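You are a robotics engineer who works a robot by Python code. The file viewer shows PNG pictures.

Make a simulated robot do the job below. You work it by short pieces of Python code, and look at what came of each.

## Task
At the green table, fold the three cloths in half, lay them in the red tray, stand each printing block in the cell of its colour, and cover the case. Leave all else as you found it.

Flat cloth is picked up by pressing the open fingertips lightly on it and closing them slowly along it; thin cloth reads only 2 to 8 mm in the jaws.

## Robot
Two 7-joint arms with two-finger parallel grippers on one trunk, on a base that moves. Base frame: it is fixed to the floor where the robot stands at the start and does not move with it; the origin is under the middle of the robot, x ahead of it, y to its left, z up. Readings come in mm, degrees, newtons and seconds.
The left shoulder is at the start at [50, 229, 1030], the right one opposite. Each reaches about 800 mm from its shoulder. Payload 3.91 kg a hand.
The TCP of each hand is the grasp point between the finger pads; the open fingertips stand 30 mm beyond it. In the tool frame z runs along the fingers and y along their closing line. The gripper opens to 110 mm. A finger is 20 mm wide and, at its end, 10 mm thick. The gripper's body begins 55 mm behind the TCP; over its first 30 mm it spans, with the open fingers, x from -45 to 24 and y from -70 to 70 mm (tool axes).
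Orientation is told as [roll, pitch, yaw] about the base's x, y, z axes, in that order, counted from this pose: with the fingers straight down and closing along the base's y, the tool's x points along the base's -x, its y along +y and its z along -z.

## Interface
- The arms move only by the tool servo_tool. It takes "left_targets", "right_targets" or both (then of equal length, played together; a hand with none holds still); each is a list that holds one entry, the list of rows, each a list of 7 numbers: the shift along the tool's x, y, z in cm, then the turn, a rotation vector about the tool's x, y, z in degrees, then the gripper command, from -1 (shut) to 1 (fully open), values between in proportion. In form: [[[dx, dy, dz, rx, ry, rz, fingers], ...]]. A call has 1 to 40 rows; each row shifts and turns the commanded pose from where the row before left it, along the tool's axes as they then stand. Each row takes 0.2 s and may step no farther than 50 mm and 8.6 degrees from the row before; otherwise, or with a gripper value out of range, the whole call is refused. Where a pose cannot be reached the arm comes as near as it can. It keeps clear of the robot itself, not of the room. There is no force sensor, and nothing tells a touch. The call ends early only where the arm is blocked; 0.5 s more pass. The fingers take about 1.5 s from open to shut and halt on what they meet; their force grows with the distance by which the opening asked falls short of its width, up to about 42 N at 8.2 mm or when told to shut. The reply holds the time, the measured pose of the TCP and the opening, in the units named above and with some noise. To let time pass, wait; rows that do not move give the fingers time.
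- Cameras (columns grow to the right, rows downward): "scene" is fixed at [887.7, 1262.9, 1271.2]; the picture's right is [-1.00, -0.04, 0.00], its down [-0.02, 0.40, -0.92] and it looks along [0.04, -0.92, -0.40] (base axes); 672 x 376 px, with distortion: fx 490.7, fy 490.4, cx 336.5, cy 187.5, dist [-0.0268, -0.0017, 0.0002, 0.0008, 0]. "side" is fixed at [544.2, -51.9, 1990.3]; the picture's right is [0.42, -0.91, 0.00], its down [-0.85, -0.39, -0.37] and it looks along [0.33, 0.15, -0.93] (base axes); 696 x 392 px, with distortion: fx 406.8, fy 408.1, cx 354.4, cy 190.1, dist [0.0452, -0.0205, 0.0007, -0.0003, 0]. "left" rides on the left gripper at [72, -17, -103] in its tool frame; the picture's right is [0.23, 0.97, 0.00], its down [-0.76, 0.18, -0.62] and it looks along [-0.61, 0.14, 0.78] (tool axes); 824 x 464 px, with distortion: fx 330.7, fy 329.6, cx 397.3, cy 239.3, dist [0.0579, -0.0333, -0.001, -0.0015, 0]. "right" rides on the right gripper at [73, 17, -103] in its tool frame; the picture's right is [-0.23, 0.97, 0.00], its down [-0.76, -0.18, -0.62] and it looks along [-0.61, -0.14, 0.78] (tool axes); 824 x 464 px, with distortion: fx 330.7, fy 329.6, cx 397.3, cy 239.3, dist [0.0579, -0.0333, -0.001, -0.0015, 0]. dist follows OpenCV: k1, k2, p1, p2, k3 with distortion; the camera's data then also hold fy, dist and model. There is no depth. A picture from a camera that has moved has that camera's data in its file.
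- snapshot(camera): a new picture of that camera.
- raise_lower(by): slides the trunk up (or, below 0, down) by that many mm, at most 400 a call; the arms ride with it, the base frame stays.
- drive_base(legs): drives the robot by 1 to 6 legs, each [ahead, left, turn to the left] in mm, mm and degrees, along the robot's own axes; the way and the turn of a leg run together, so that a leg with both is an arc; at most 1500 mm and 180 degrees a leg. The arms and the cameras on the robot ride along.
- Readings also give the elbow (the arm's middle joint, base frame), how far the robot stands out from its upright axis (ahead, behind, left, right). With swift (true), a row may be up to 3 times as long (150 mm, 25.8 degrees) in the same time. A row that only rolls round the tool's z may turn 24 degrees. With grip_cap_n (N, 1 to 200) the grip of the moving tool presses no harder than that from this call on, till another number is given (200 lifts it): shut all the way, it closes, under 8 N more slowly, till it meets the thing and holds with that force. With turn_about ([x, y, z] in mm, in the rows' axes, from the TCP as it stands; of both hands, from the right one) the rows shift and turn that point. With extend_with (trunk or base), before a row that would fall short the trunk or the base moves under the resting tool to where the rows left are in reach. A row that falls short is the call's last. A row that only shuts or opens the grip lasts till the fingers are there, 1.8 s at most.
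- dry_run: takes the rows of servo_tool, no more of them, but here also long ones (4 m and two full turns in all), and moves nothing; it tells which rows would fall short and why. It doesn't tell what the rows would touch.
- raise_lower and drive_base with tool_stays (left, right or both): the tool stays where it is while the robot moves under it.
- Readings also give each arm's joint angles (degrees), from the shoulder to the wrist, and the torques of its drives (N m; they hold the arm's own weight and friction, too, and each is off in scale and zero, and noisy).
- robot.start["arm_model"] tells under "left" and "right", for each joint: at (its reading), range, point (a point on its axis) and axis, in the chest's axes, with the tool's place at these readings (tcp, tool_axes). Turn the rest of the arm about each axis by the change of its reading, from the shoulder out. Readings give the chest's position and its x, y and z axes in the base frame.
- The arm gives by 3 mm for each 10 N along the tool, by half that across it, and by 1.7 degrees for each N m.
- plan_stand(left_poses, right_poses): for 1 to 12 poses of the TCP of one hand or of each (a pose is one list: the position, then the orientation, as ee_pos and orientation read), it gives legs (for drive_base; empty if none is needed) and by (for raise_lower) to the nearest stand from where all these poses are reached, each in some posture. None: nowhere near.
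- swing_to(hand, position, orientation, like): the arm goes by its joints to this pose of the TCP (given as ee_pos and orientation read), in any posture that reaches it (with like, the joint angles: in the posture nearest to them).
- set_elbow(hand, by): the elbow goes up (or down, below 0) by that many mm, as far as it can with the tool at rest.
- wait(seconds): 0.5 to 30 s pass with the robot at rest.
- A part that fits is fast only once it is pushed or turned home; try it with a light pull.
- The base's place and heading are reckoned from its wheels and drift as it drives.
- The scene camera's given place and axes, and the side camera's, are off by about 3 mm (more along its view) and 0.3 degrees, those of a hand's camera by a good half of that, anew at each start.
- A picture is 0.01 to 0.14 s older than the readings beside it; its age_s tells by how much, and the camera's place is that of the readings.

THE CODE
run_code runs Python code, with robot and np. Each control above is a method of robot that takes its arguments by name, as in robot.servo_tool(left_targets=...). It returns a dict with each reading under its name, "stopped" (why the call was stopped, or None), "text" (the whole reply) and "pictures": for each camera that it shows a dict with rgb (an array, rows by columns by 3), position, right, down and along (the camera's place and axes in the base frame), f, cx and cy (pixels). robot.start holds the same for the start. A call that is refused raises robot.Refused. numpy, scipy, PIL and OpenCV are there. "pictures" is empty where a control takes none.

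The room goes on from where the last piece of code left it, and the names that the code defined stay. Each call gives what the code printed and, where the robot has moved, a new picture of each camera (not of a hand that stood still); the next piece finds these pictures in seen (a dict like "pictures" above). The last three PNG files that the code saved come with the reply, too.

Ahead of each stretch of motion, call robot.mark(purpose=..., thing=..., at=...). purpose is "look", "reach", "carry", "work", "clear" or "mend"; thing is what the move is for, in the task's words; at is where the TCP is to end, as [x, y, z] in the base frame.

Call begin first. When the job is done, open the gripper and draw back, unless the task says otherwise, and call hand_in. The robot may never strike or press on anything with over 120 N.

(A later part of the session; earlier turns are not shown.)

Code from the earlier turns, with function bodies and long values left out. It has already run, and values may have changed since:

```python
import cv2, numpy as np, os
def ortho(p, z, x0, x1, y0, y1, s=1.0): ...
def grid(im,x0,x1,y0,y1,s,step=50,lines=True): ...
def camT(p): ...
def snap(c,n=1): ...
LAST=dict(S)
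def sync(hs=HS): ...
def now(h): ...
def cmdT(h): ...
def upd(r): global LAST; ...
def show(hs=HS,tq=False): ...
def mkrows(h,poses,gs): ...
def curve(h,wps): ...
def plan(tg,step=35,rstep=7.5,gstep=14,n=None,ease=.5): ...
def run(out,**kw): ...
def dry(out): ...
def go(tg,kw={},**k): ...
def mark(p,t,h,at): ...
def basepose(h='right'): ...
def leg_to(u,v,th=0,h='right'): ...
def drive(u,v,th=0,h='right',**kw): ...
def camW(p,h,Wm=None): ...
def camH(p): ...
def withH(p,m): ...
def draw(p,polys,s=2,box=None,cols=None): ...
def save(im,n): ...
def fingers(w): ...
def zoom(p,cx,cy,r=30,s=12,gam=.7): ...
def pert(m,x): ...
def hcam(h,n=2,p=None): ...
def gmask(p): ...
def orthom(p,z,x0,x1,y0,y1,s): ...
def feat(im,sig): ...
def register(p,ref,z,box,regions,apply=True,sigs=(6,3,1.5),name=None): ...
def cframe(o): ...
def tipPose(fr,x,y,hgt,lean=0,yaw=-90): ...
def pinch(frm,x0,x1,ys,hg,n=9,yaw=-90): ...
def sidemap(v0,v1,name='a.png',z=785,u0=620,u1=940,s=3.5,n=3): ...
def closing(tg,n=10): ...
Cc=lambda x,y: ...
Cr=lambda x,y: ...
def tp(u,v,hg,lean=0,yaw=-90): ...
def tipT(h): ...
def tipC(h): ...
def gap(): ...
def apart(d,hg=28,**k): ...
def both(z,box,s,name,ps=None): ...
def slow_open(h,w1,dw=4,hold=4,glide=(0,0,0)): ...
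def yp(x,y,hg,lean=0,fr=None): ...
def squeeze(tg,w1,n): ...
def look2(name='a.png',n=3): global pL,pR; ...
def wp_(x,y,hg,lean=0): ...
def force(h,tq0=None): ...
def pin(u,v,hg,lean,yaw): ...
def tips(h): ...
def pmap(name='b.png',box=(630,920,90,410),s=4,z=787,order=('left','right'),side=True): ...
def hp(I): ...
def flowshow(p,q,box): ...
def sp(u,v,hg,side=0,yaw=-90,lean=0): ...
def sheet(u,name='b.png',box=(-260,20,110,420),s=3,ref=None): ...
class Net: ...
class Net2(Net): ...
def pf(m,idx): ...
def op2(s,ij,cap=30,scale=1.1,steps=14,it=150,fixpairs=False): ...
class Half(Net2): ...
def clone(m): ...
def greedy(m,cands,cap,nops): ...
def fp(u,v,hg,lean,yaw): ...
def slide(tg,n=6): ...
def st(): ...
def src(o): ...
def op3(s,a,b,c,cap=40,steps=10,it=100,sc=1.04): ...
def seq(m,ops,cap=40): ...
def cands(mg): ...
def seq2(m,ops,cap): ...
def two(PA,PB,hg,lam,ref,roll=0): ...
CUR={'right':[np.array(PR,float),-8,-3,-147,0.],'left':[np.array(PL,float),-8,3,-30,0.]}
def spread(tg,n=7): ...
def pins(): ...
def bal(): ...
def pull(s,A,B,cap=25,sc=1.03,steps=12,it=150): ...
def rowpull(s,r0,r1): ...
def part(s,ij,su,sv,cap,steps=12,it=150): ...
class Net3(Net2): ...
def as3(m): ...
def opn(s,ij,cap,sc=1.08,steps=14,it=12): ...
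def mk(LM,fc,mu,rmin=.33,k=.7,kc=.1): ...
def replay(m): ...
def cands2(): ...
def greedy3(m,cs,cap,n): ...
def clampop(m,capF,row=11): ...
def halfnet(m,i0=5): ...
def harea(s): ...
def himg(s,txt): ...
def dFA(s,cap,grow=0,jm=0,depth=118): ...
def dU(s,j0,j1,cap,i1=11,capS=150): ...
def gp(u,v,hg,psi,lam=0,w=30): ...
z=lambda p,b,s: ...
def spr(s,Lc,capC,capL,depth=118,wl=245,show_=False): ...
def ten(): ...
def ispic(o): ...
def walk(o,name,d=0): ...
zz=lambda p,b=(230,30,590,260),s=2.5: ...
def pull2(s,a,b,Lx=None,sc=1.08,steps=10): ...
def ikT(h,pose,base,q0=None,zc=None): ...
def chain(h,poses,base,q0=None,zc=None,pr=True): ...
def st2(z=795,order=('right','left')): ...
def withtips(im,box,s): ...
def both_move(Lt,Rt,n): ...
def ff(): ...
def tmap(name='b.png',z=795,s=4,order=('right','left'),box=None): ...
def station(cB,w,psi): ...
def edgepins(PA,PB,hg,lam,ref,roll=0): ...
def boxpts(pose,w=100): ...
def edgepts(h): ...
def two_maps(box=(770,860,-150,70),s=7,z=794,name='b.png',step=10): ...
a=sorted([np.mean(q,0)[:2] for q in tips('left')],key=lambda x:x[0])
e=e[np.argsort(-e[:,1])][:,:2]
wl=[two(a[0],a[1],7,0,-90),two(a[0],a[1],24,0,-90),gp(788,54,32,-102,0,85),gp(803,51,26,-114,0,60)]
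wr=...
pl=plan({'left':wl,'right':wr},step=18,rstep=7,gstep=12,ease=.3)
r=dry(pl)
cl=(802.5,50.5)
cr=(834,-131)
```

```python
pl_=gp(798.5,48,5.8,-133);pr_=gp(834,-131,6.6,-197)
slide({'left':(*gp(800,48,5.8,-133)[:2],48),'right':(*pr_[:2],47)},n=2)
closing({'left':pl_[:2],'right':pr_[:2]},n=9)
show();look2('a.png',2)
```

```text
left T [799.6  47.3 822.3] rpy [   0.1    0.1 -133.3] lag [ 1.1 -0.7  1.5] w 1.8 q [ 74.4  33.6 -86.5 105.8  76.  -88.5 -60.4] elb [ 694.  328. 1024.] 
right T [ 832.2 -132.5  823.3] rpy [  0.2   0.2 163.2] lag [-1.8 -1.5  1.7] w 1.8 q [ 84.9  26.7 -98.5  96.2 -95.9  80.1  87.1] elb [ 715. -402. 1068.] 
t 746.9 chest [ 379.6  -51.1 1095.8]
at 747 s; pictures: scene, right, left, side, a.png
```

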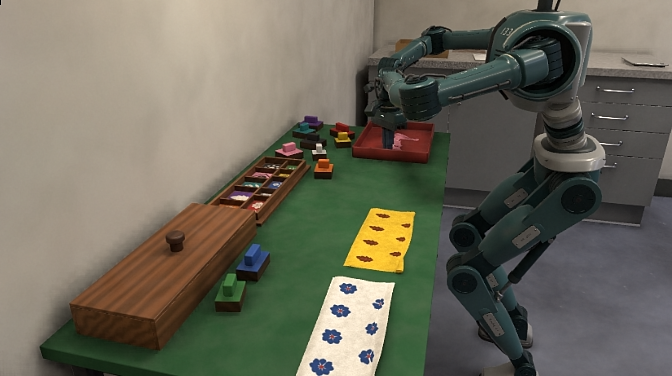

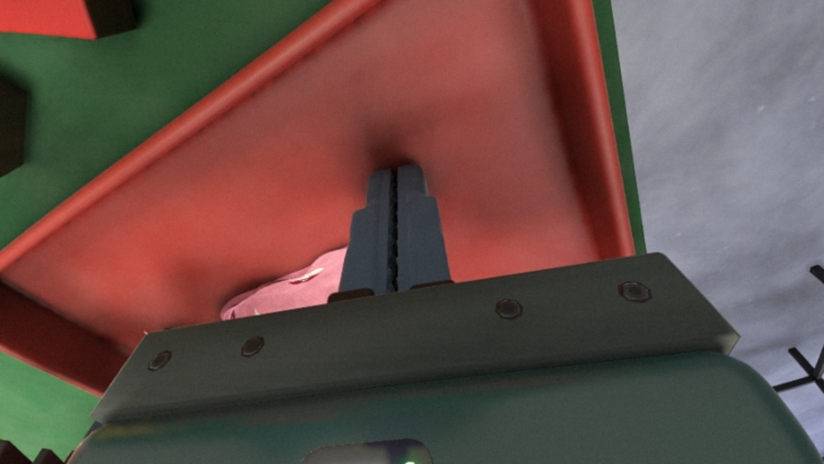

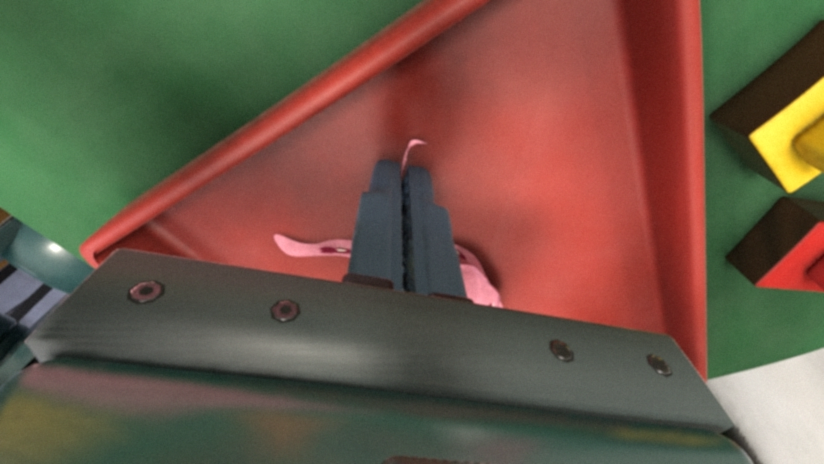

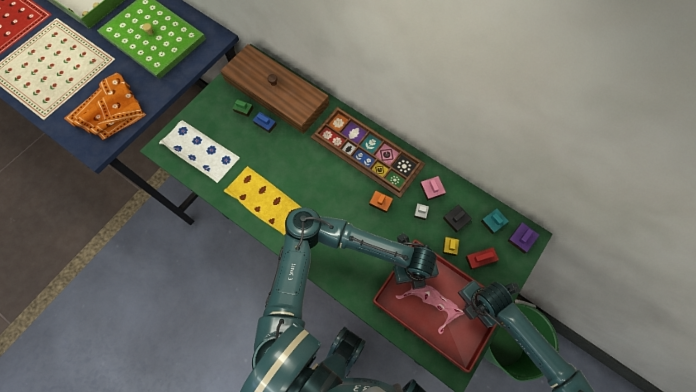

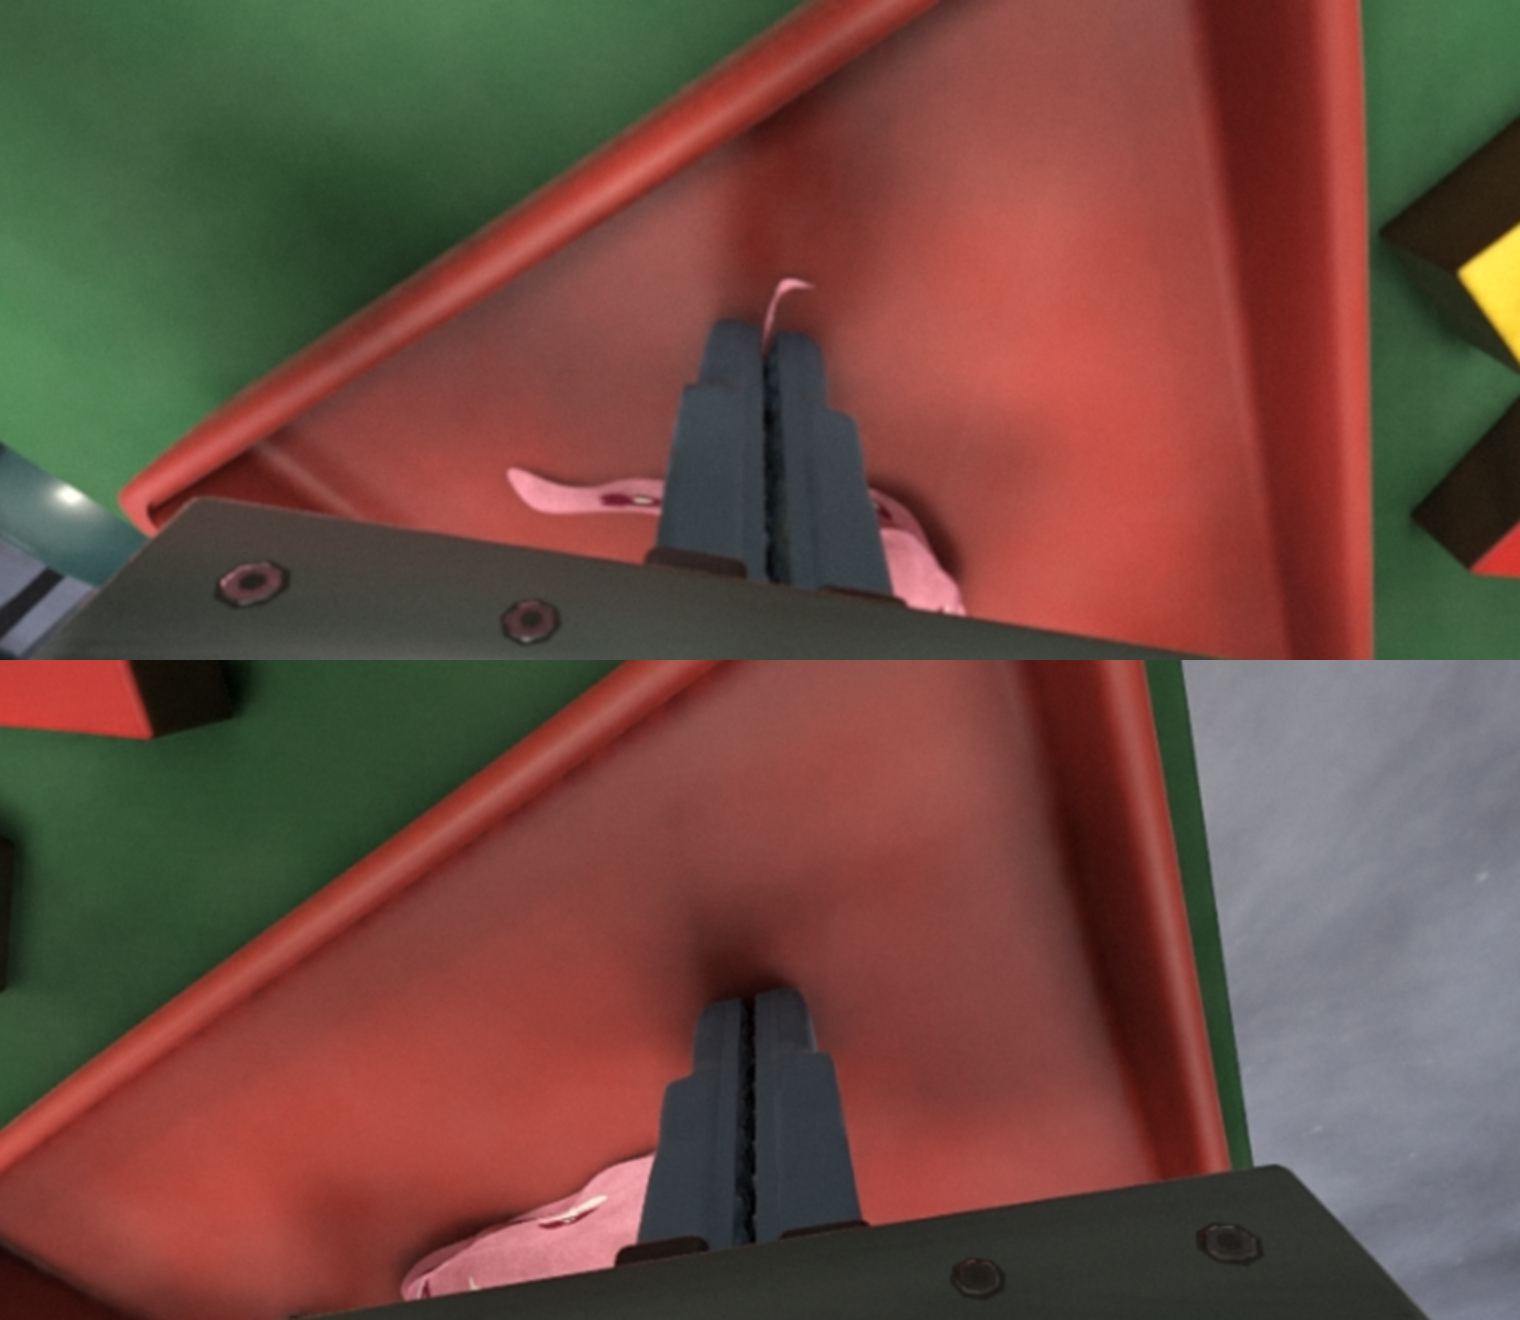

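```python
mark('mend','pink cloth: straighten the hem by its corners','left',[845,62,826])
go({'left':[gp(801,48,11,-133,0,0)],'right':[gp(835,-132,12,-199,0,0)]},step=6)
TQL=np.array(LAST['left_joint torques']);TQR=np.array(LAST['right_joint torques'])
go({'left':[gp(845,58,11,-115,0,0)],'right':[gp(848,-158,12,-238,0,0)]},step=8,rstep=6,ease=.3)
ff();show();look2('a.png',2);sd=camT(snap('side',5));save(grid(ortho(sd,795,690,890,-200,90,5),690,890,-200,90,5,20),'c.png')
```

```text
FL [ 2.  -3.1 -1.8] FR [ 0.6  2.8 -1. ] wR 1.8
left T [844.9  57.3 822.7] rpy [  -0.4    0.  -115. ] lag [-0.1 -0.7 -3.3] w 1.8 q [ 75.5  31.7 -85.3  95.5  77.7 -88.5 -50.6] elb [ 699.  319. 1027.] 
right T [ 846.7 -158.2  825.3] rpy [  0.   -0.3 122.3] lag [-1.3 -0.2 -1.7] w 1.8 q [ 85.3  30.2 -97.9  95.1 -94.9  80.  123.1] elb [ 706. -419. 1068.] 
t 750.2 chest [ 380.5  -51.1 1093.8]
at 750 s; pictures: scene, right, left, side, a.png, c.png
```

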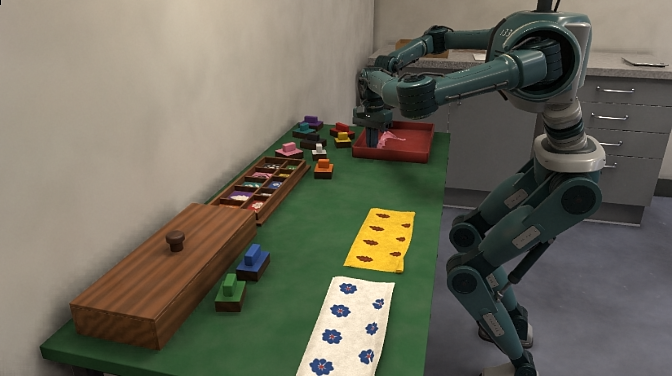

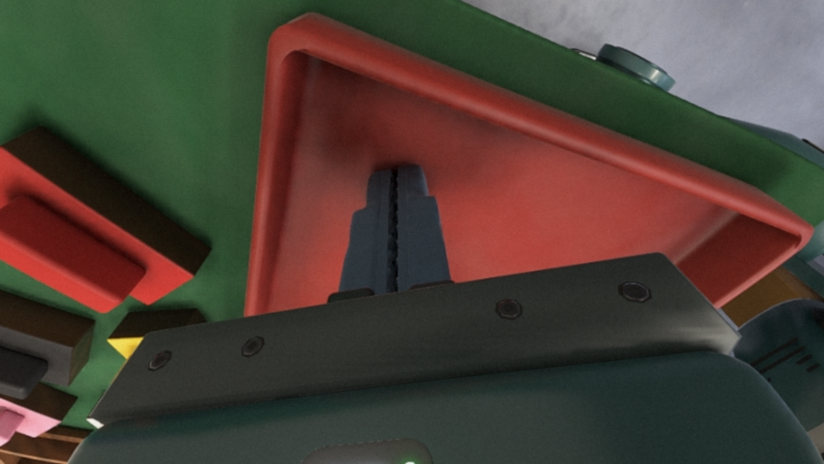

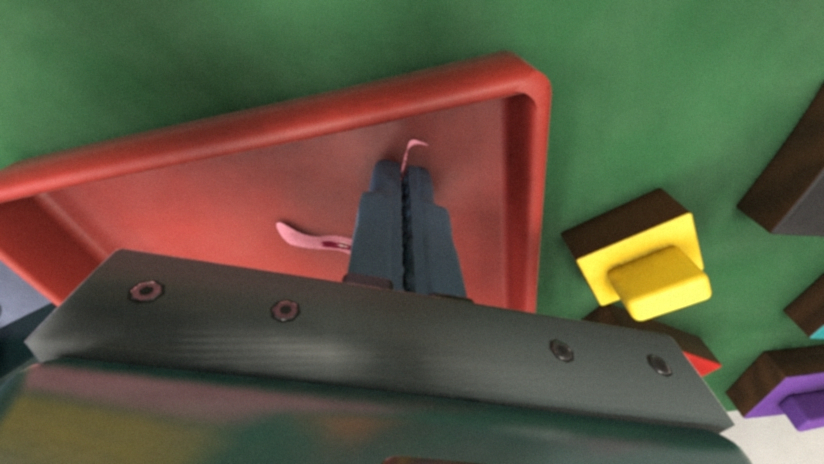

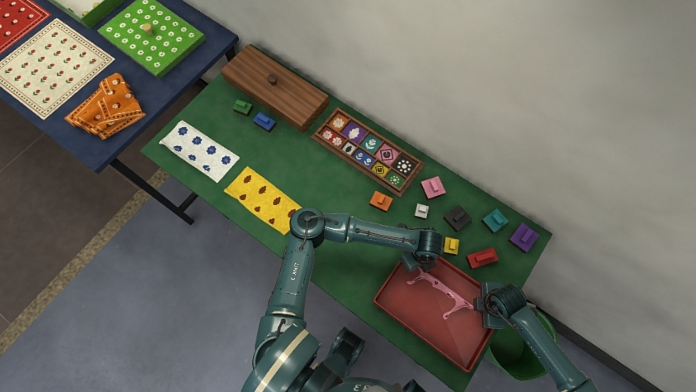

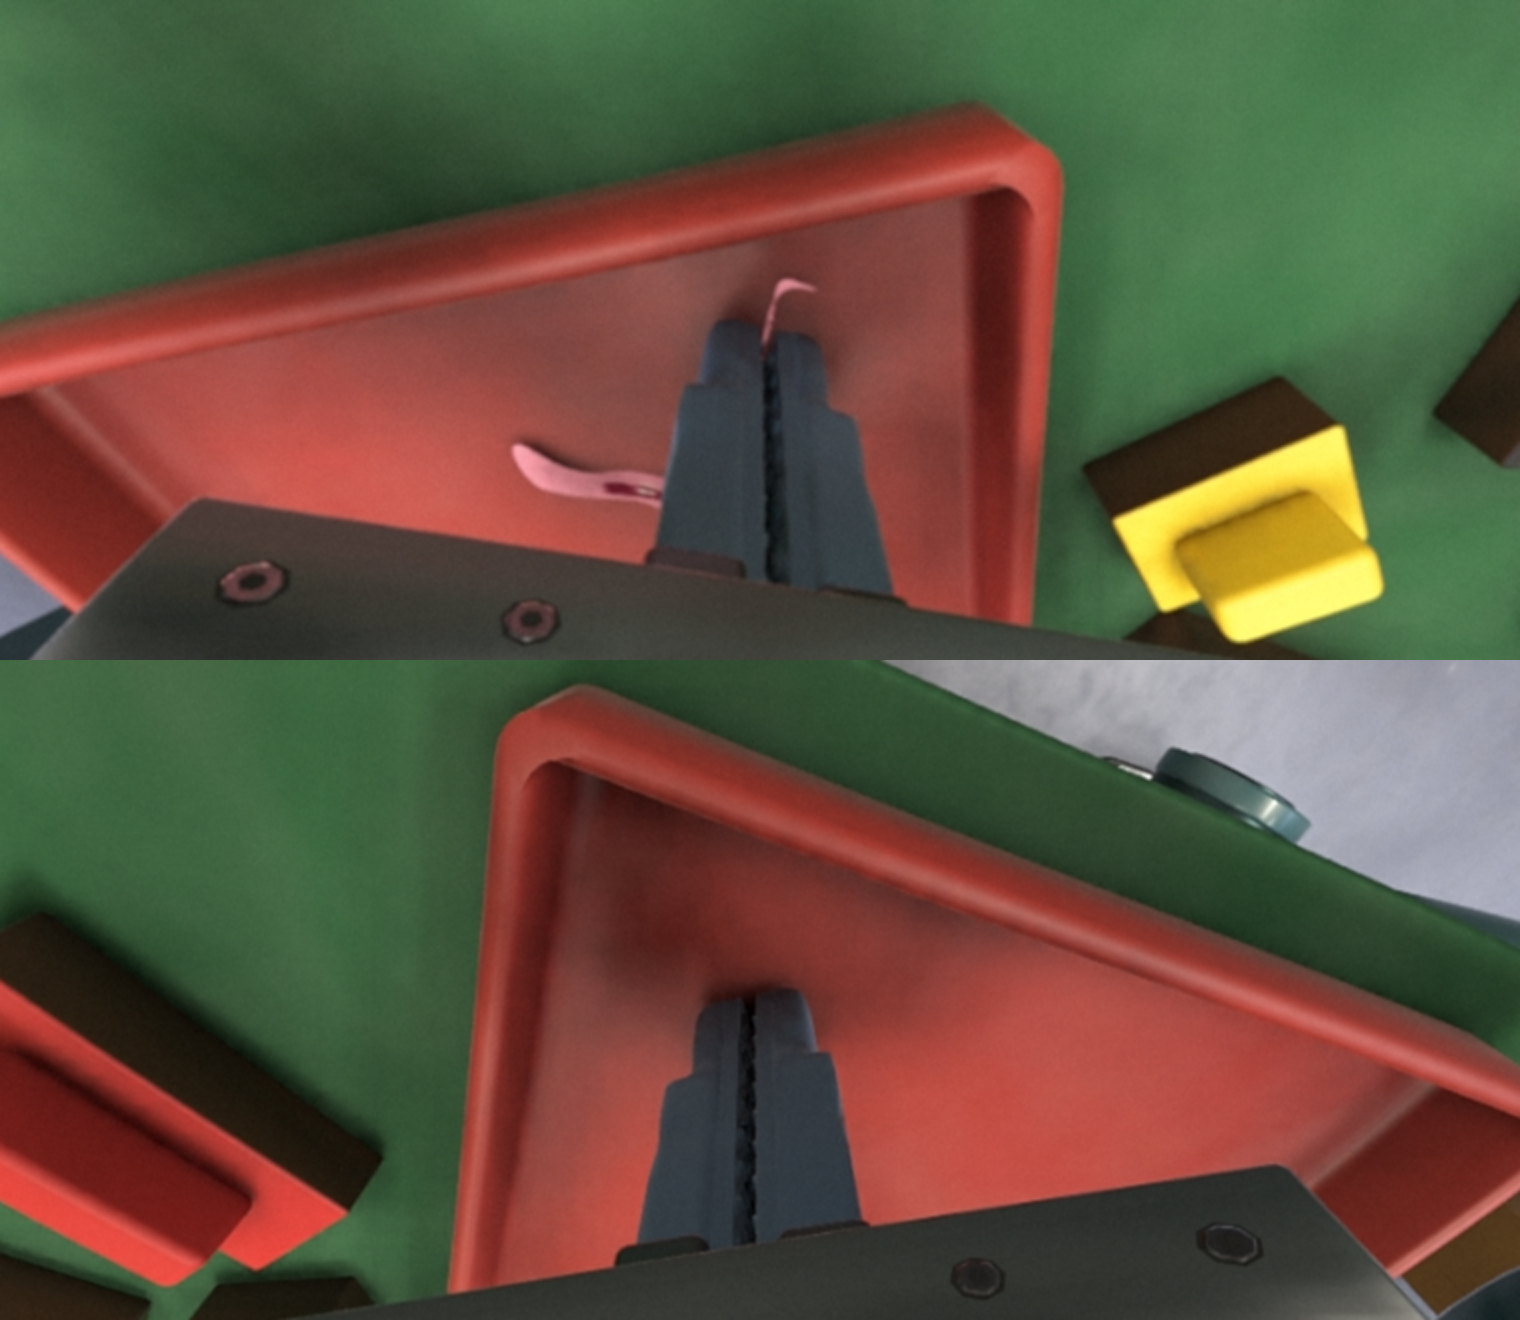

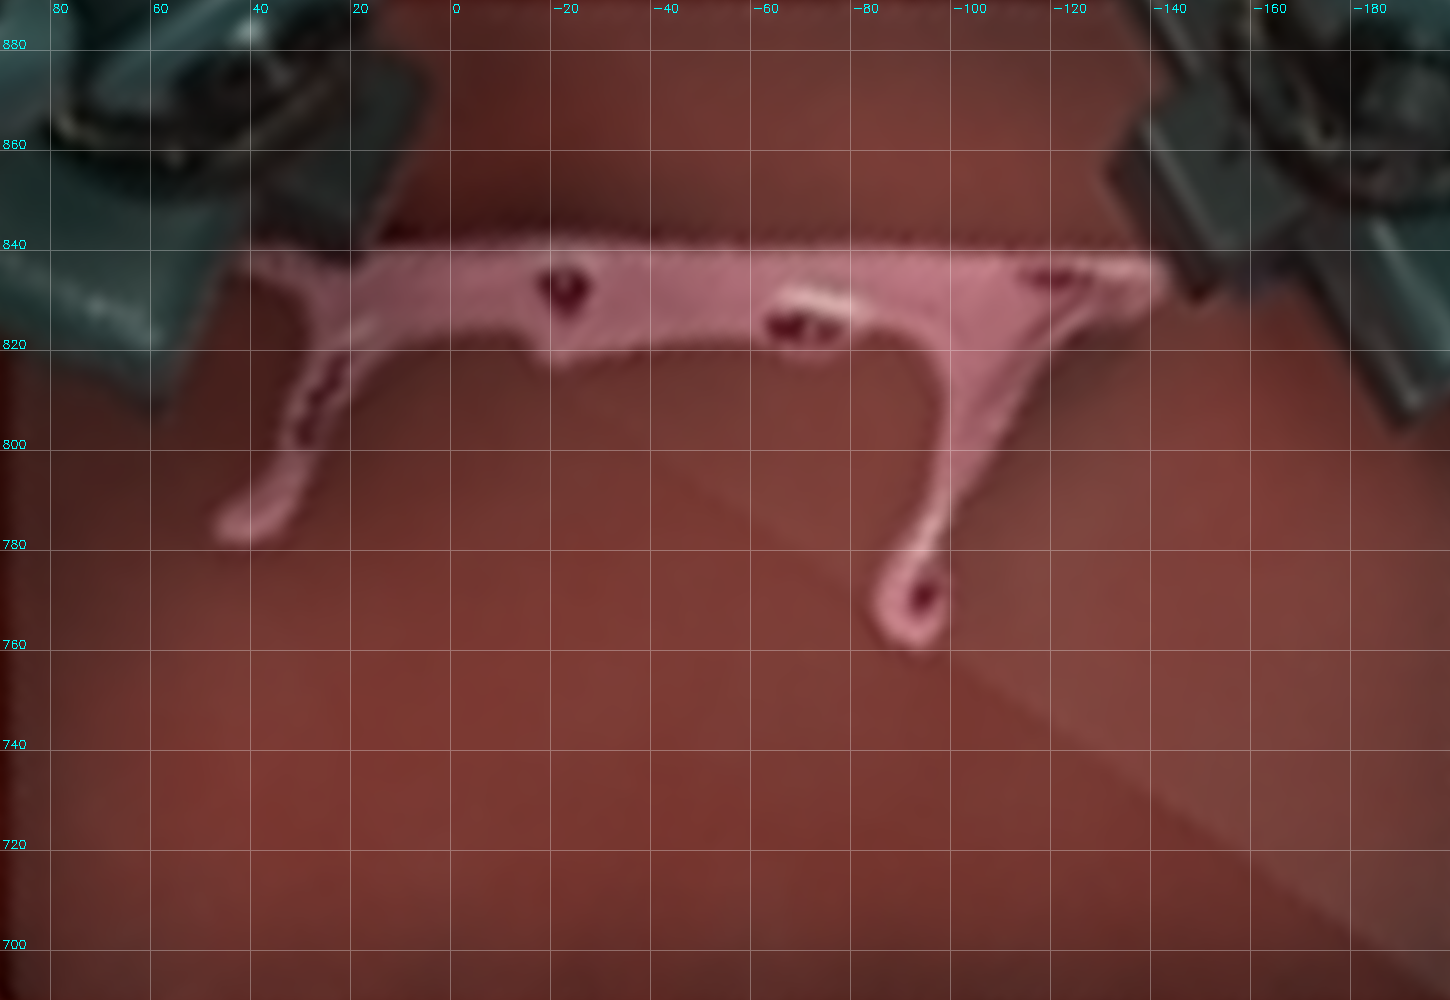

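```python
go({'left':[gp(850,69,12,-108,0,0)],'right':[gp(852,-181,12,-246,0,0)]},step=6,rstep=6,ease=.3)
ff();show();sd=camT(snap('side',5));save(grid(ortho(sd,795,690,890,-200,90,5),690,890,-200,90,5,20),'c.png')
```

```text
FL [  0.9 -11.4  -1.4] FR [ 1.3 15.5 -1.9] wR 1.8
left T [849.6  63.9 824.2] rpy [   0.2   -0.9 -108.5] lag [-0.4 -5.1 -2.8] w 1.8 q [ 75.   33.  -84.2  95.4  77.8 -87.9 -45.6] elb [ 696.  325. 1025.] 
right T [ 850.2 -176.6  826. ] rpy [ -0.6  -0.9 114.5] lag [-1.8  4.4 -1. ] w 1.8 q [ 85.   33.4 -97.4  95.9 -94.9  79.3 128.5] elb [ 698. -434. 1068.] 
t 751.7 chest [ 380.5  -51.  1093.8]
at 752 s; pictures: scene, right, left, side, c.png
```

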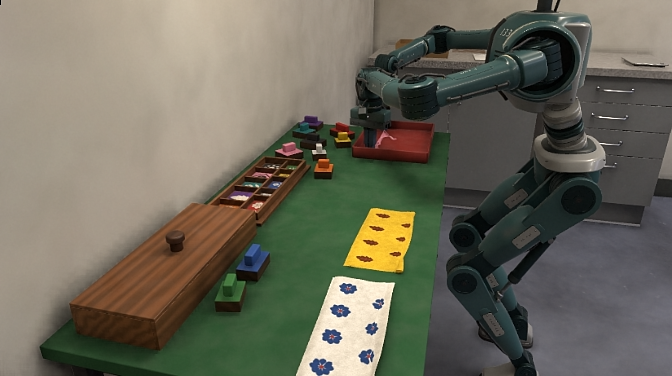

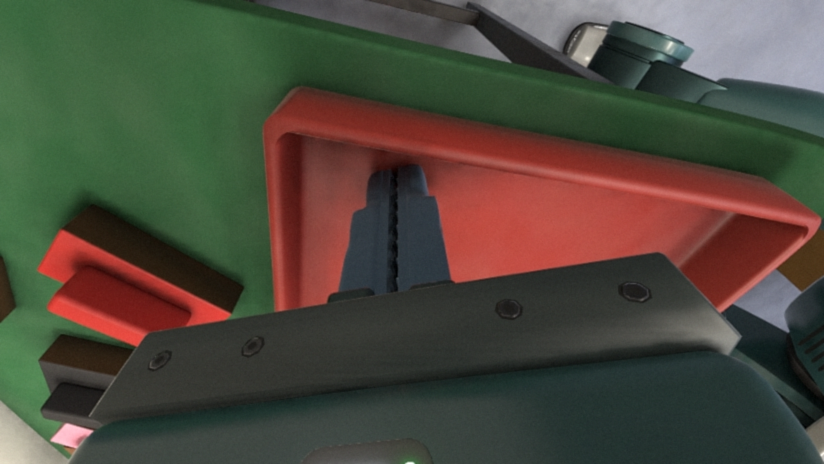

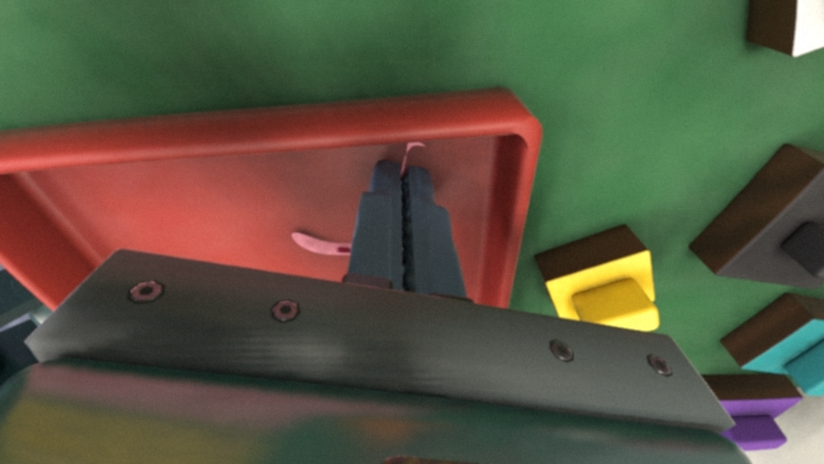

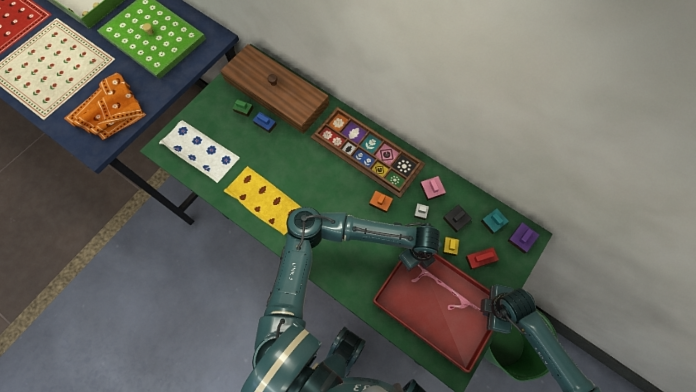

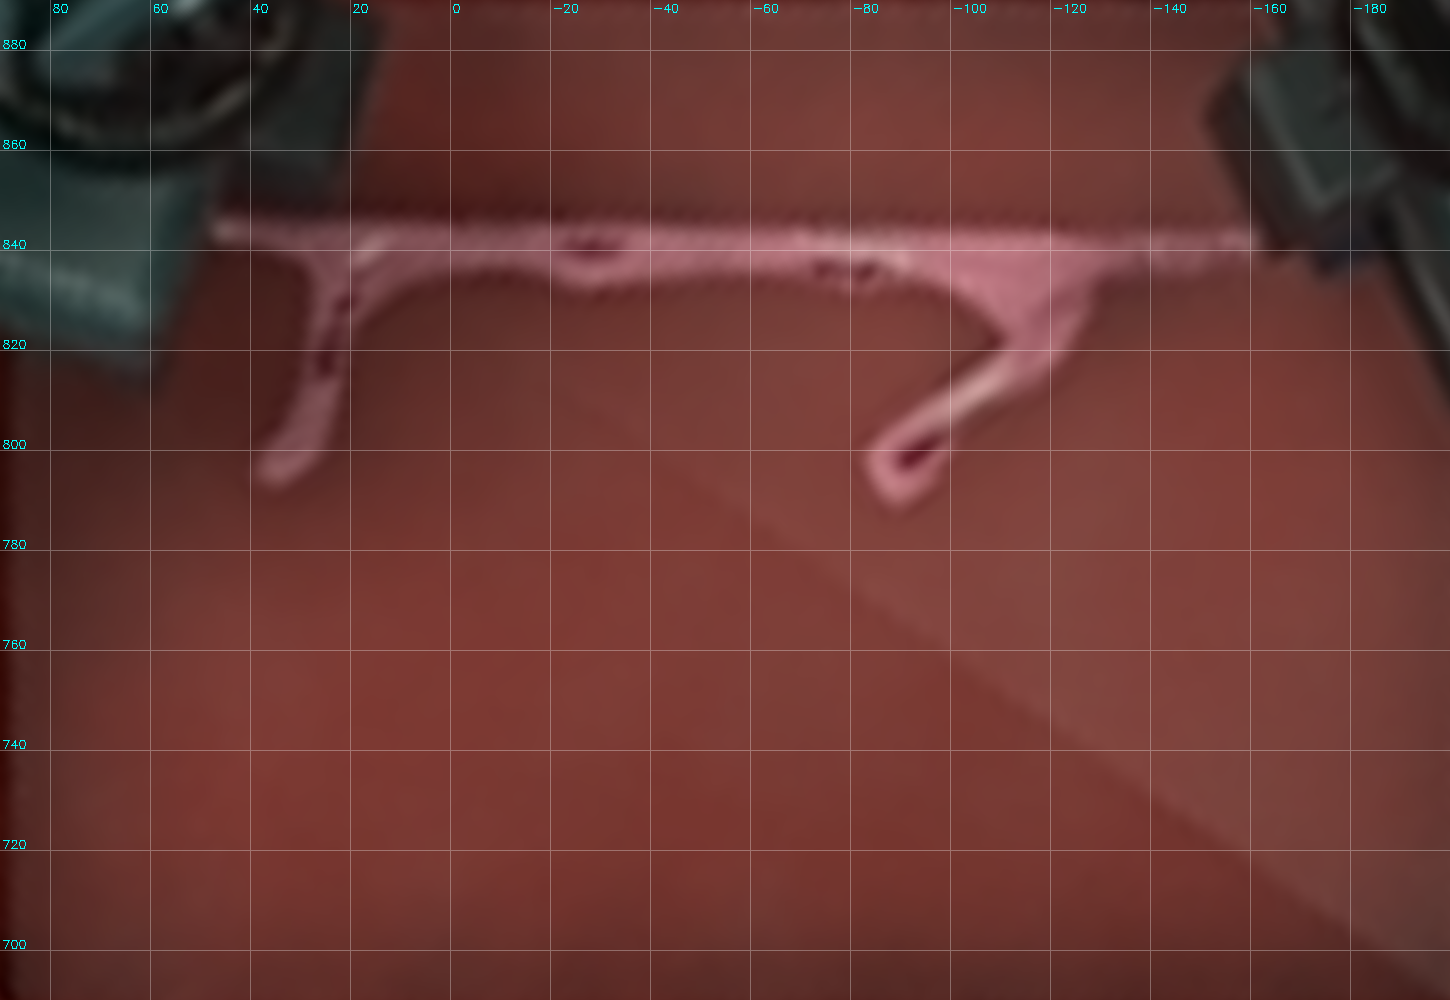

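```python
mark('mend','pink cloth: take the fold ends to spread it square','left',[820,45,830])
go({'left':[gp(853,58,10.5,-108,0,0)],'right':[gp(854,-170,10.5,-246,0,0)]},step=6)
ff()
squeeze({'left':gp(853,58,11,-108)[:2],'right':gp(854,-170,11,-246)[:2]},14,3)
wl=[gp(853,58,24,-108,0,18),gp(842,54,42,-95,0,35),gp(826,47,40,-78,0,52),gp(822,46,32,-73,0,56)]
wr=[gp(854,-170,24,-246,0,18),gp(846,-160,44,-222,0,40),gp(830,-140,44,-165,0,70),gp(822,-130,34,-138,0,86)]
pl=plan({'left':wl,'right':wr},step=16,rstep=8,gstep=12,ease=.3);r=dry(pl)
if 'every row' in r['text']:
    run(pl);show();look2('a.png',3);tmap('b.png',794,5,order=('left','right'))
```

```text
FL [ 0.2 -1.  -1.4] FR [-0.1  2.7 -0.7] wR 1.8
17 rows: every row is in reach
left T [822.   45.9 843.5] rpy [ -0.2   0.1 -73. ] lag [ 0.  -0.1 -3.5] w 55.9 q [ 75.3  31.9 -82.3 101.5  77.9 -92.4  -3.6] elb [ 699.  320. 1026.] 
right T [ 820.8 -130.9  846.5] rpy [   0.    -0.2 -137.8] lag [-1.2 -0.9 -2.5] w 86.2 q [ 87.9  27.8 -97.6 100.  -93.3  82.1  30.3] elb [ 713. -408. 1080.] 
t 758.8 chest [ 380.3  -51.1 1093.1]
at 759 s; pictures: scene, right, left, side, a.png, b.png
```

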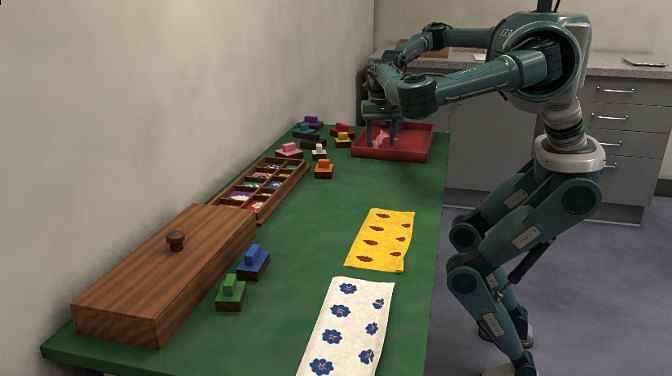

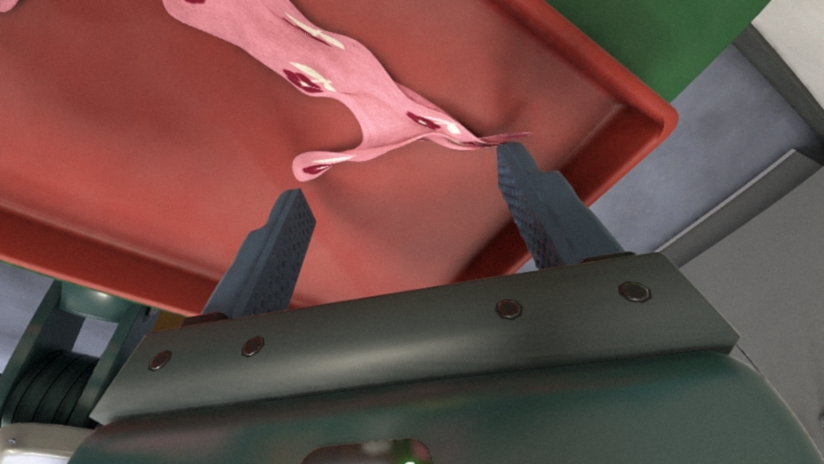

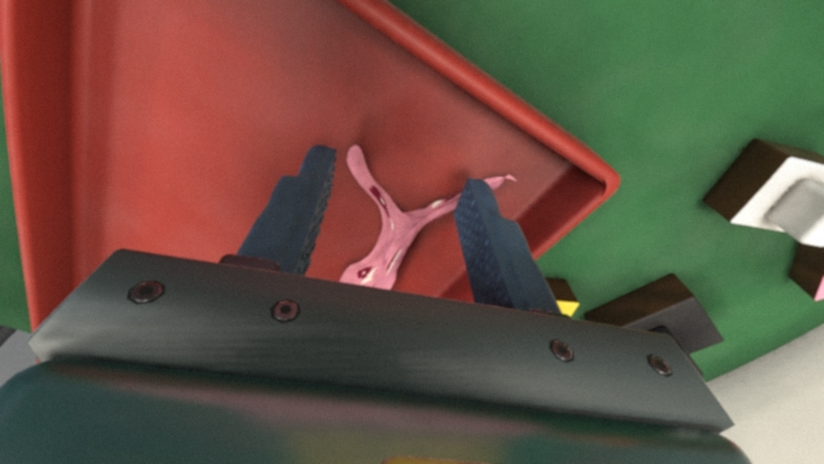

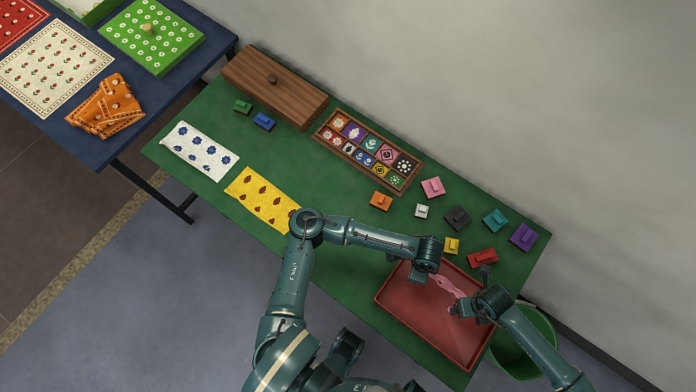

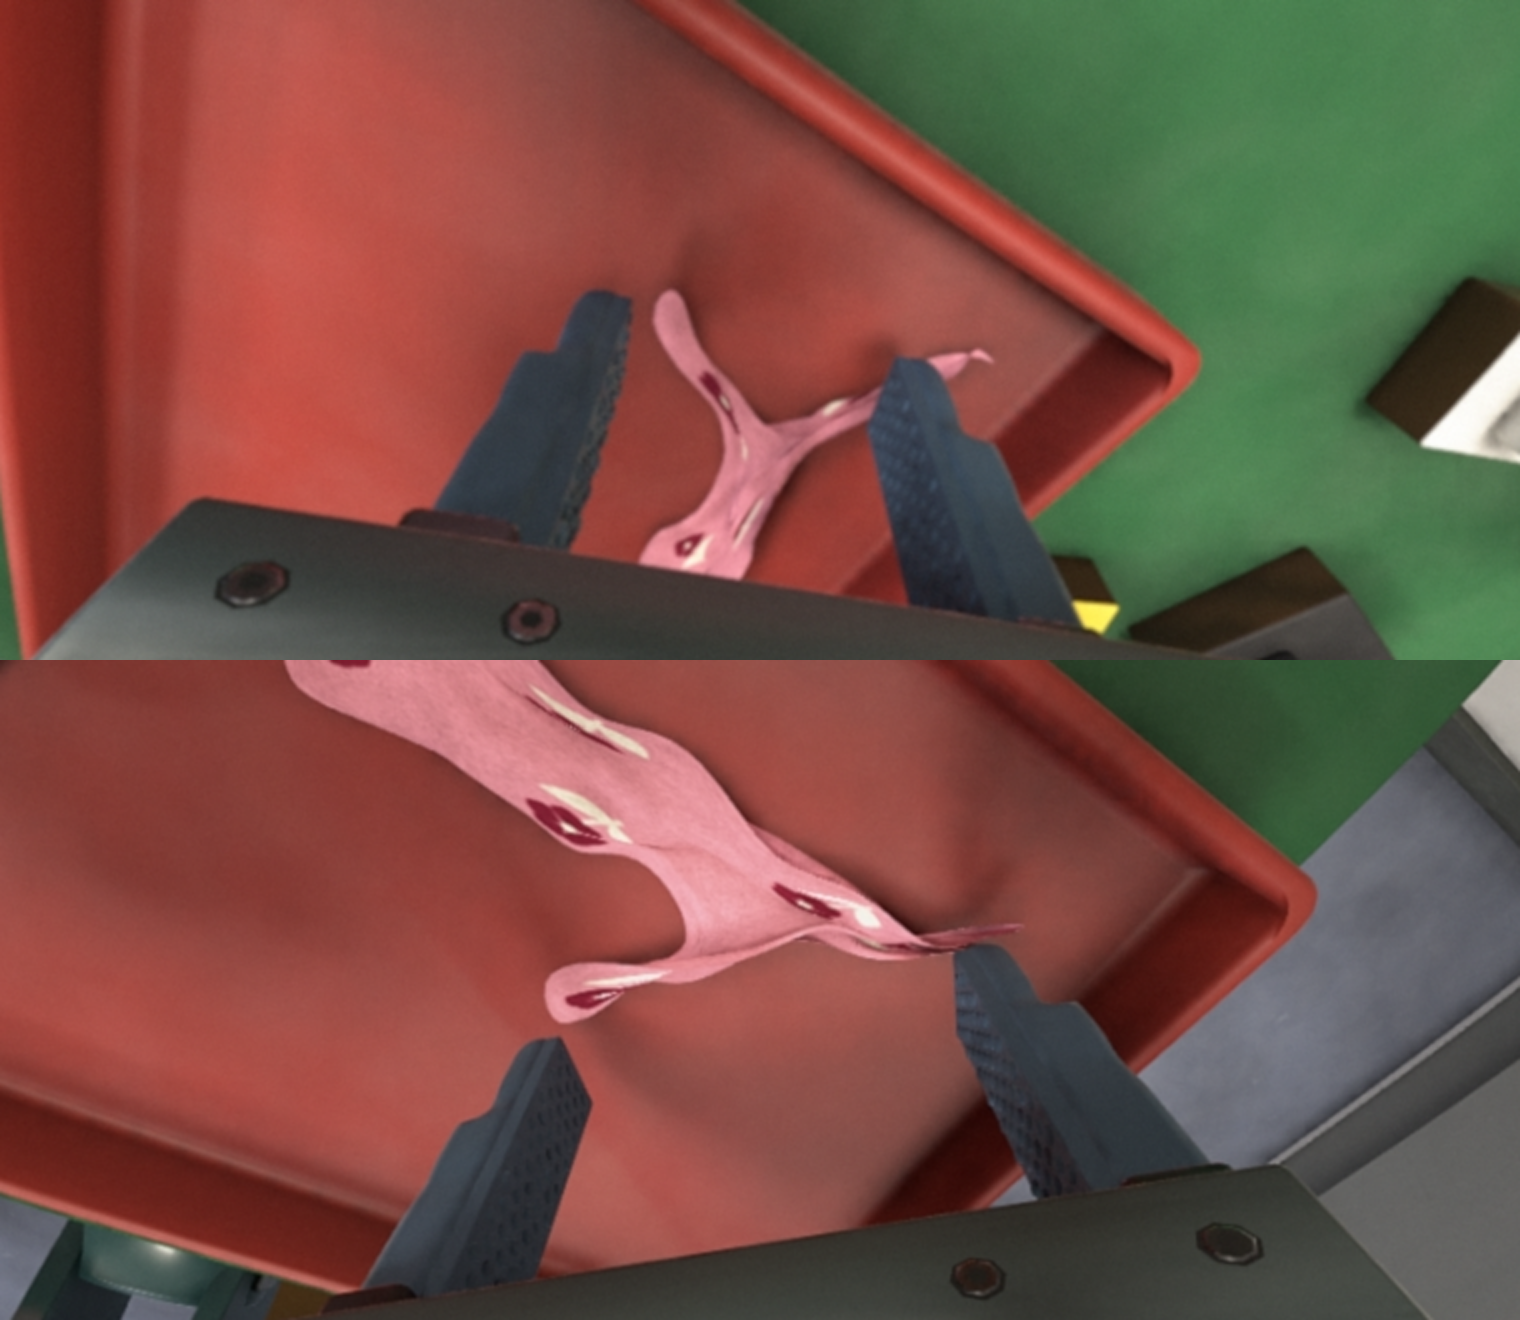

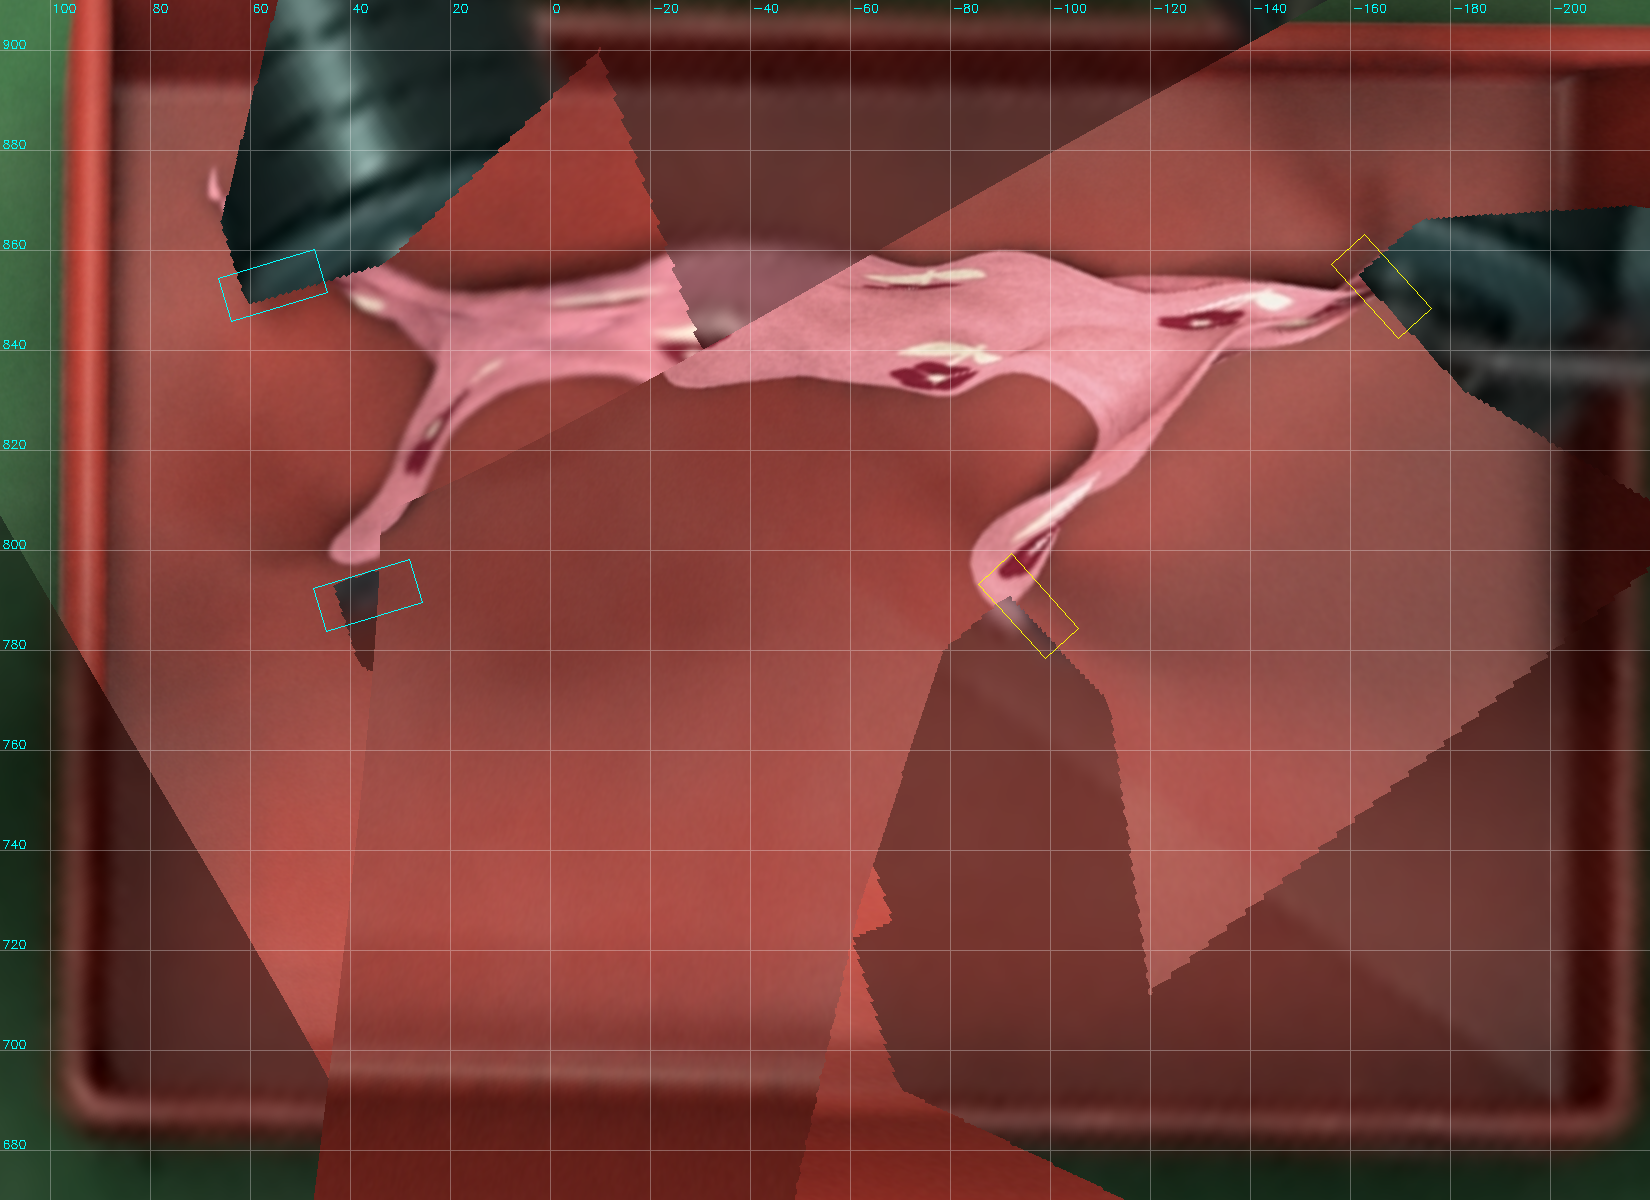

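```python
LA,LB=np.array([807.,33]),np.array([854.,44]);RA,RB=np.array([800.,-93]),np.array([853.,-160])
go({'left':[two(LA,LB,22,0,-77),two(LA,LB,11,0,-77)],'right':[two(RA,RB,22,0,-140),two(RA,RB,11,0,-140)]},step=9,gstep=10,ease=.3)
CUR['left']=[np.array([LA,LB]),11,0,-77,0];CUR['right']=[np.array([RA,RB]),11,0,-141,0]
TQL=np.array(LAST['left_joint torques']);TQR=np.array(LAST['right_joint torques'])
spread({'left':([LA,LB],-11,0,0),'right':([RA,RB],-11,0,0)},n=3)
ff();look2('a.png',2)
```

```text
FL [-2.7  5.8 38.3] FR [-2.  -7.2 31.2] wR 76.4
at 762 s; pictures: scene, right, left, side, a.png
```

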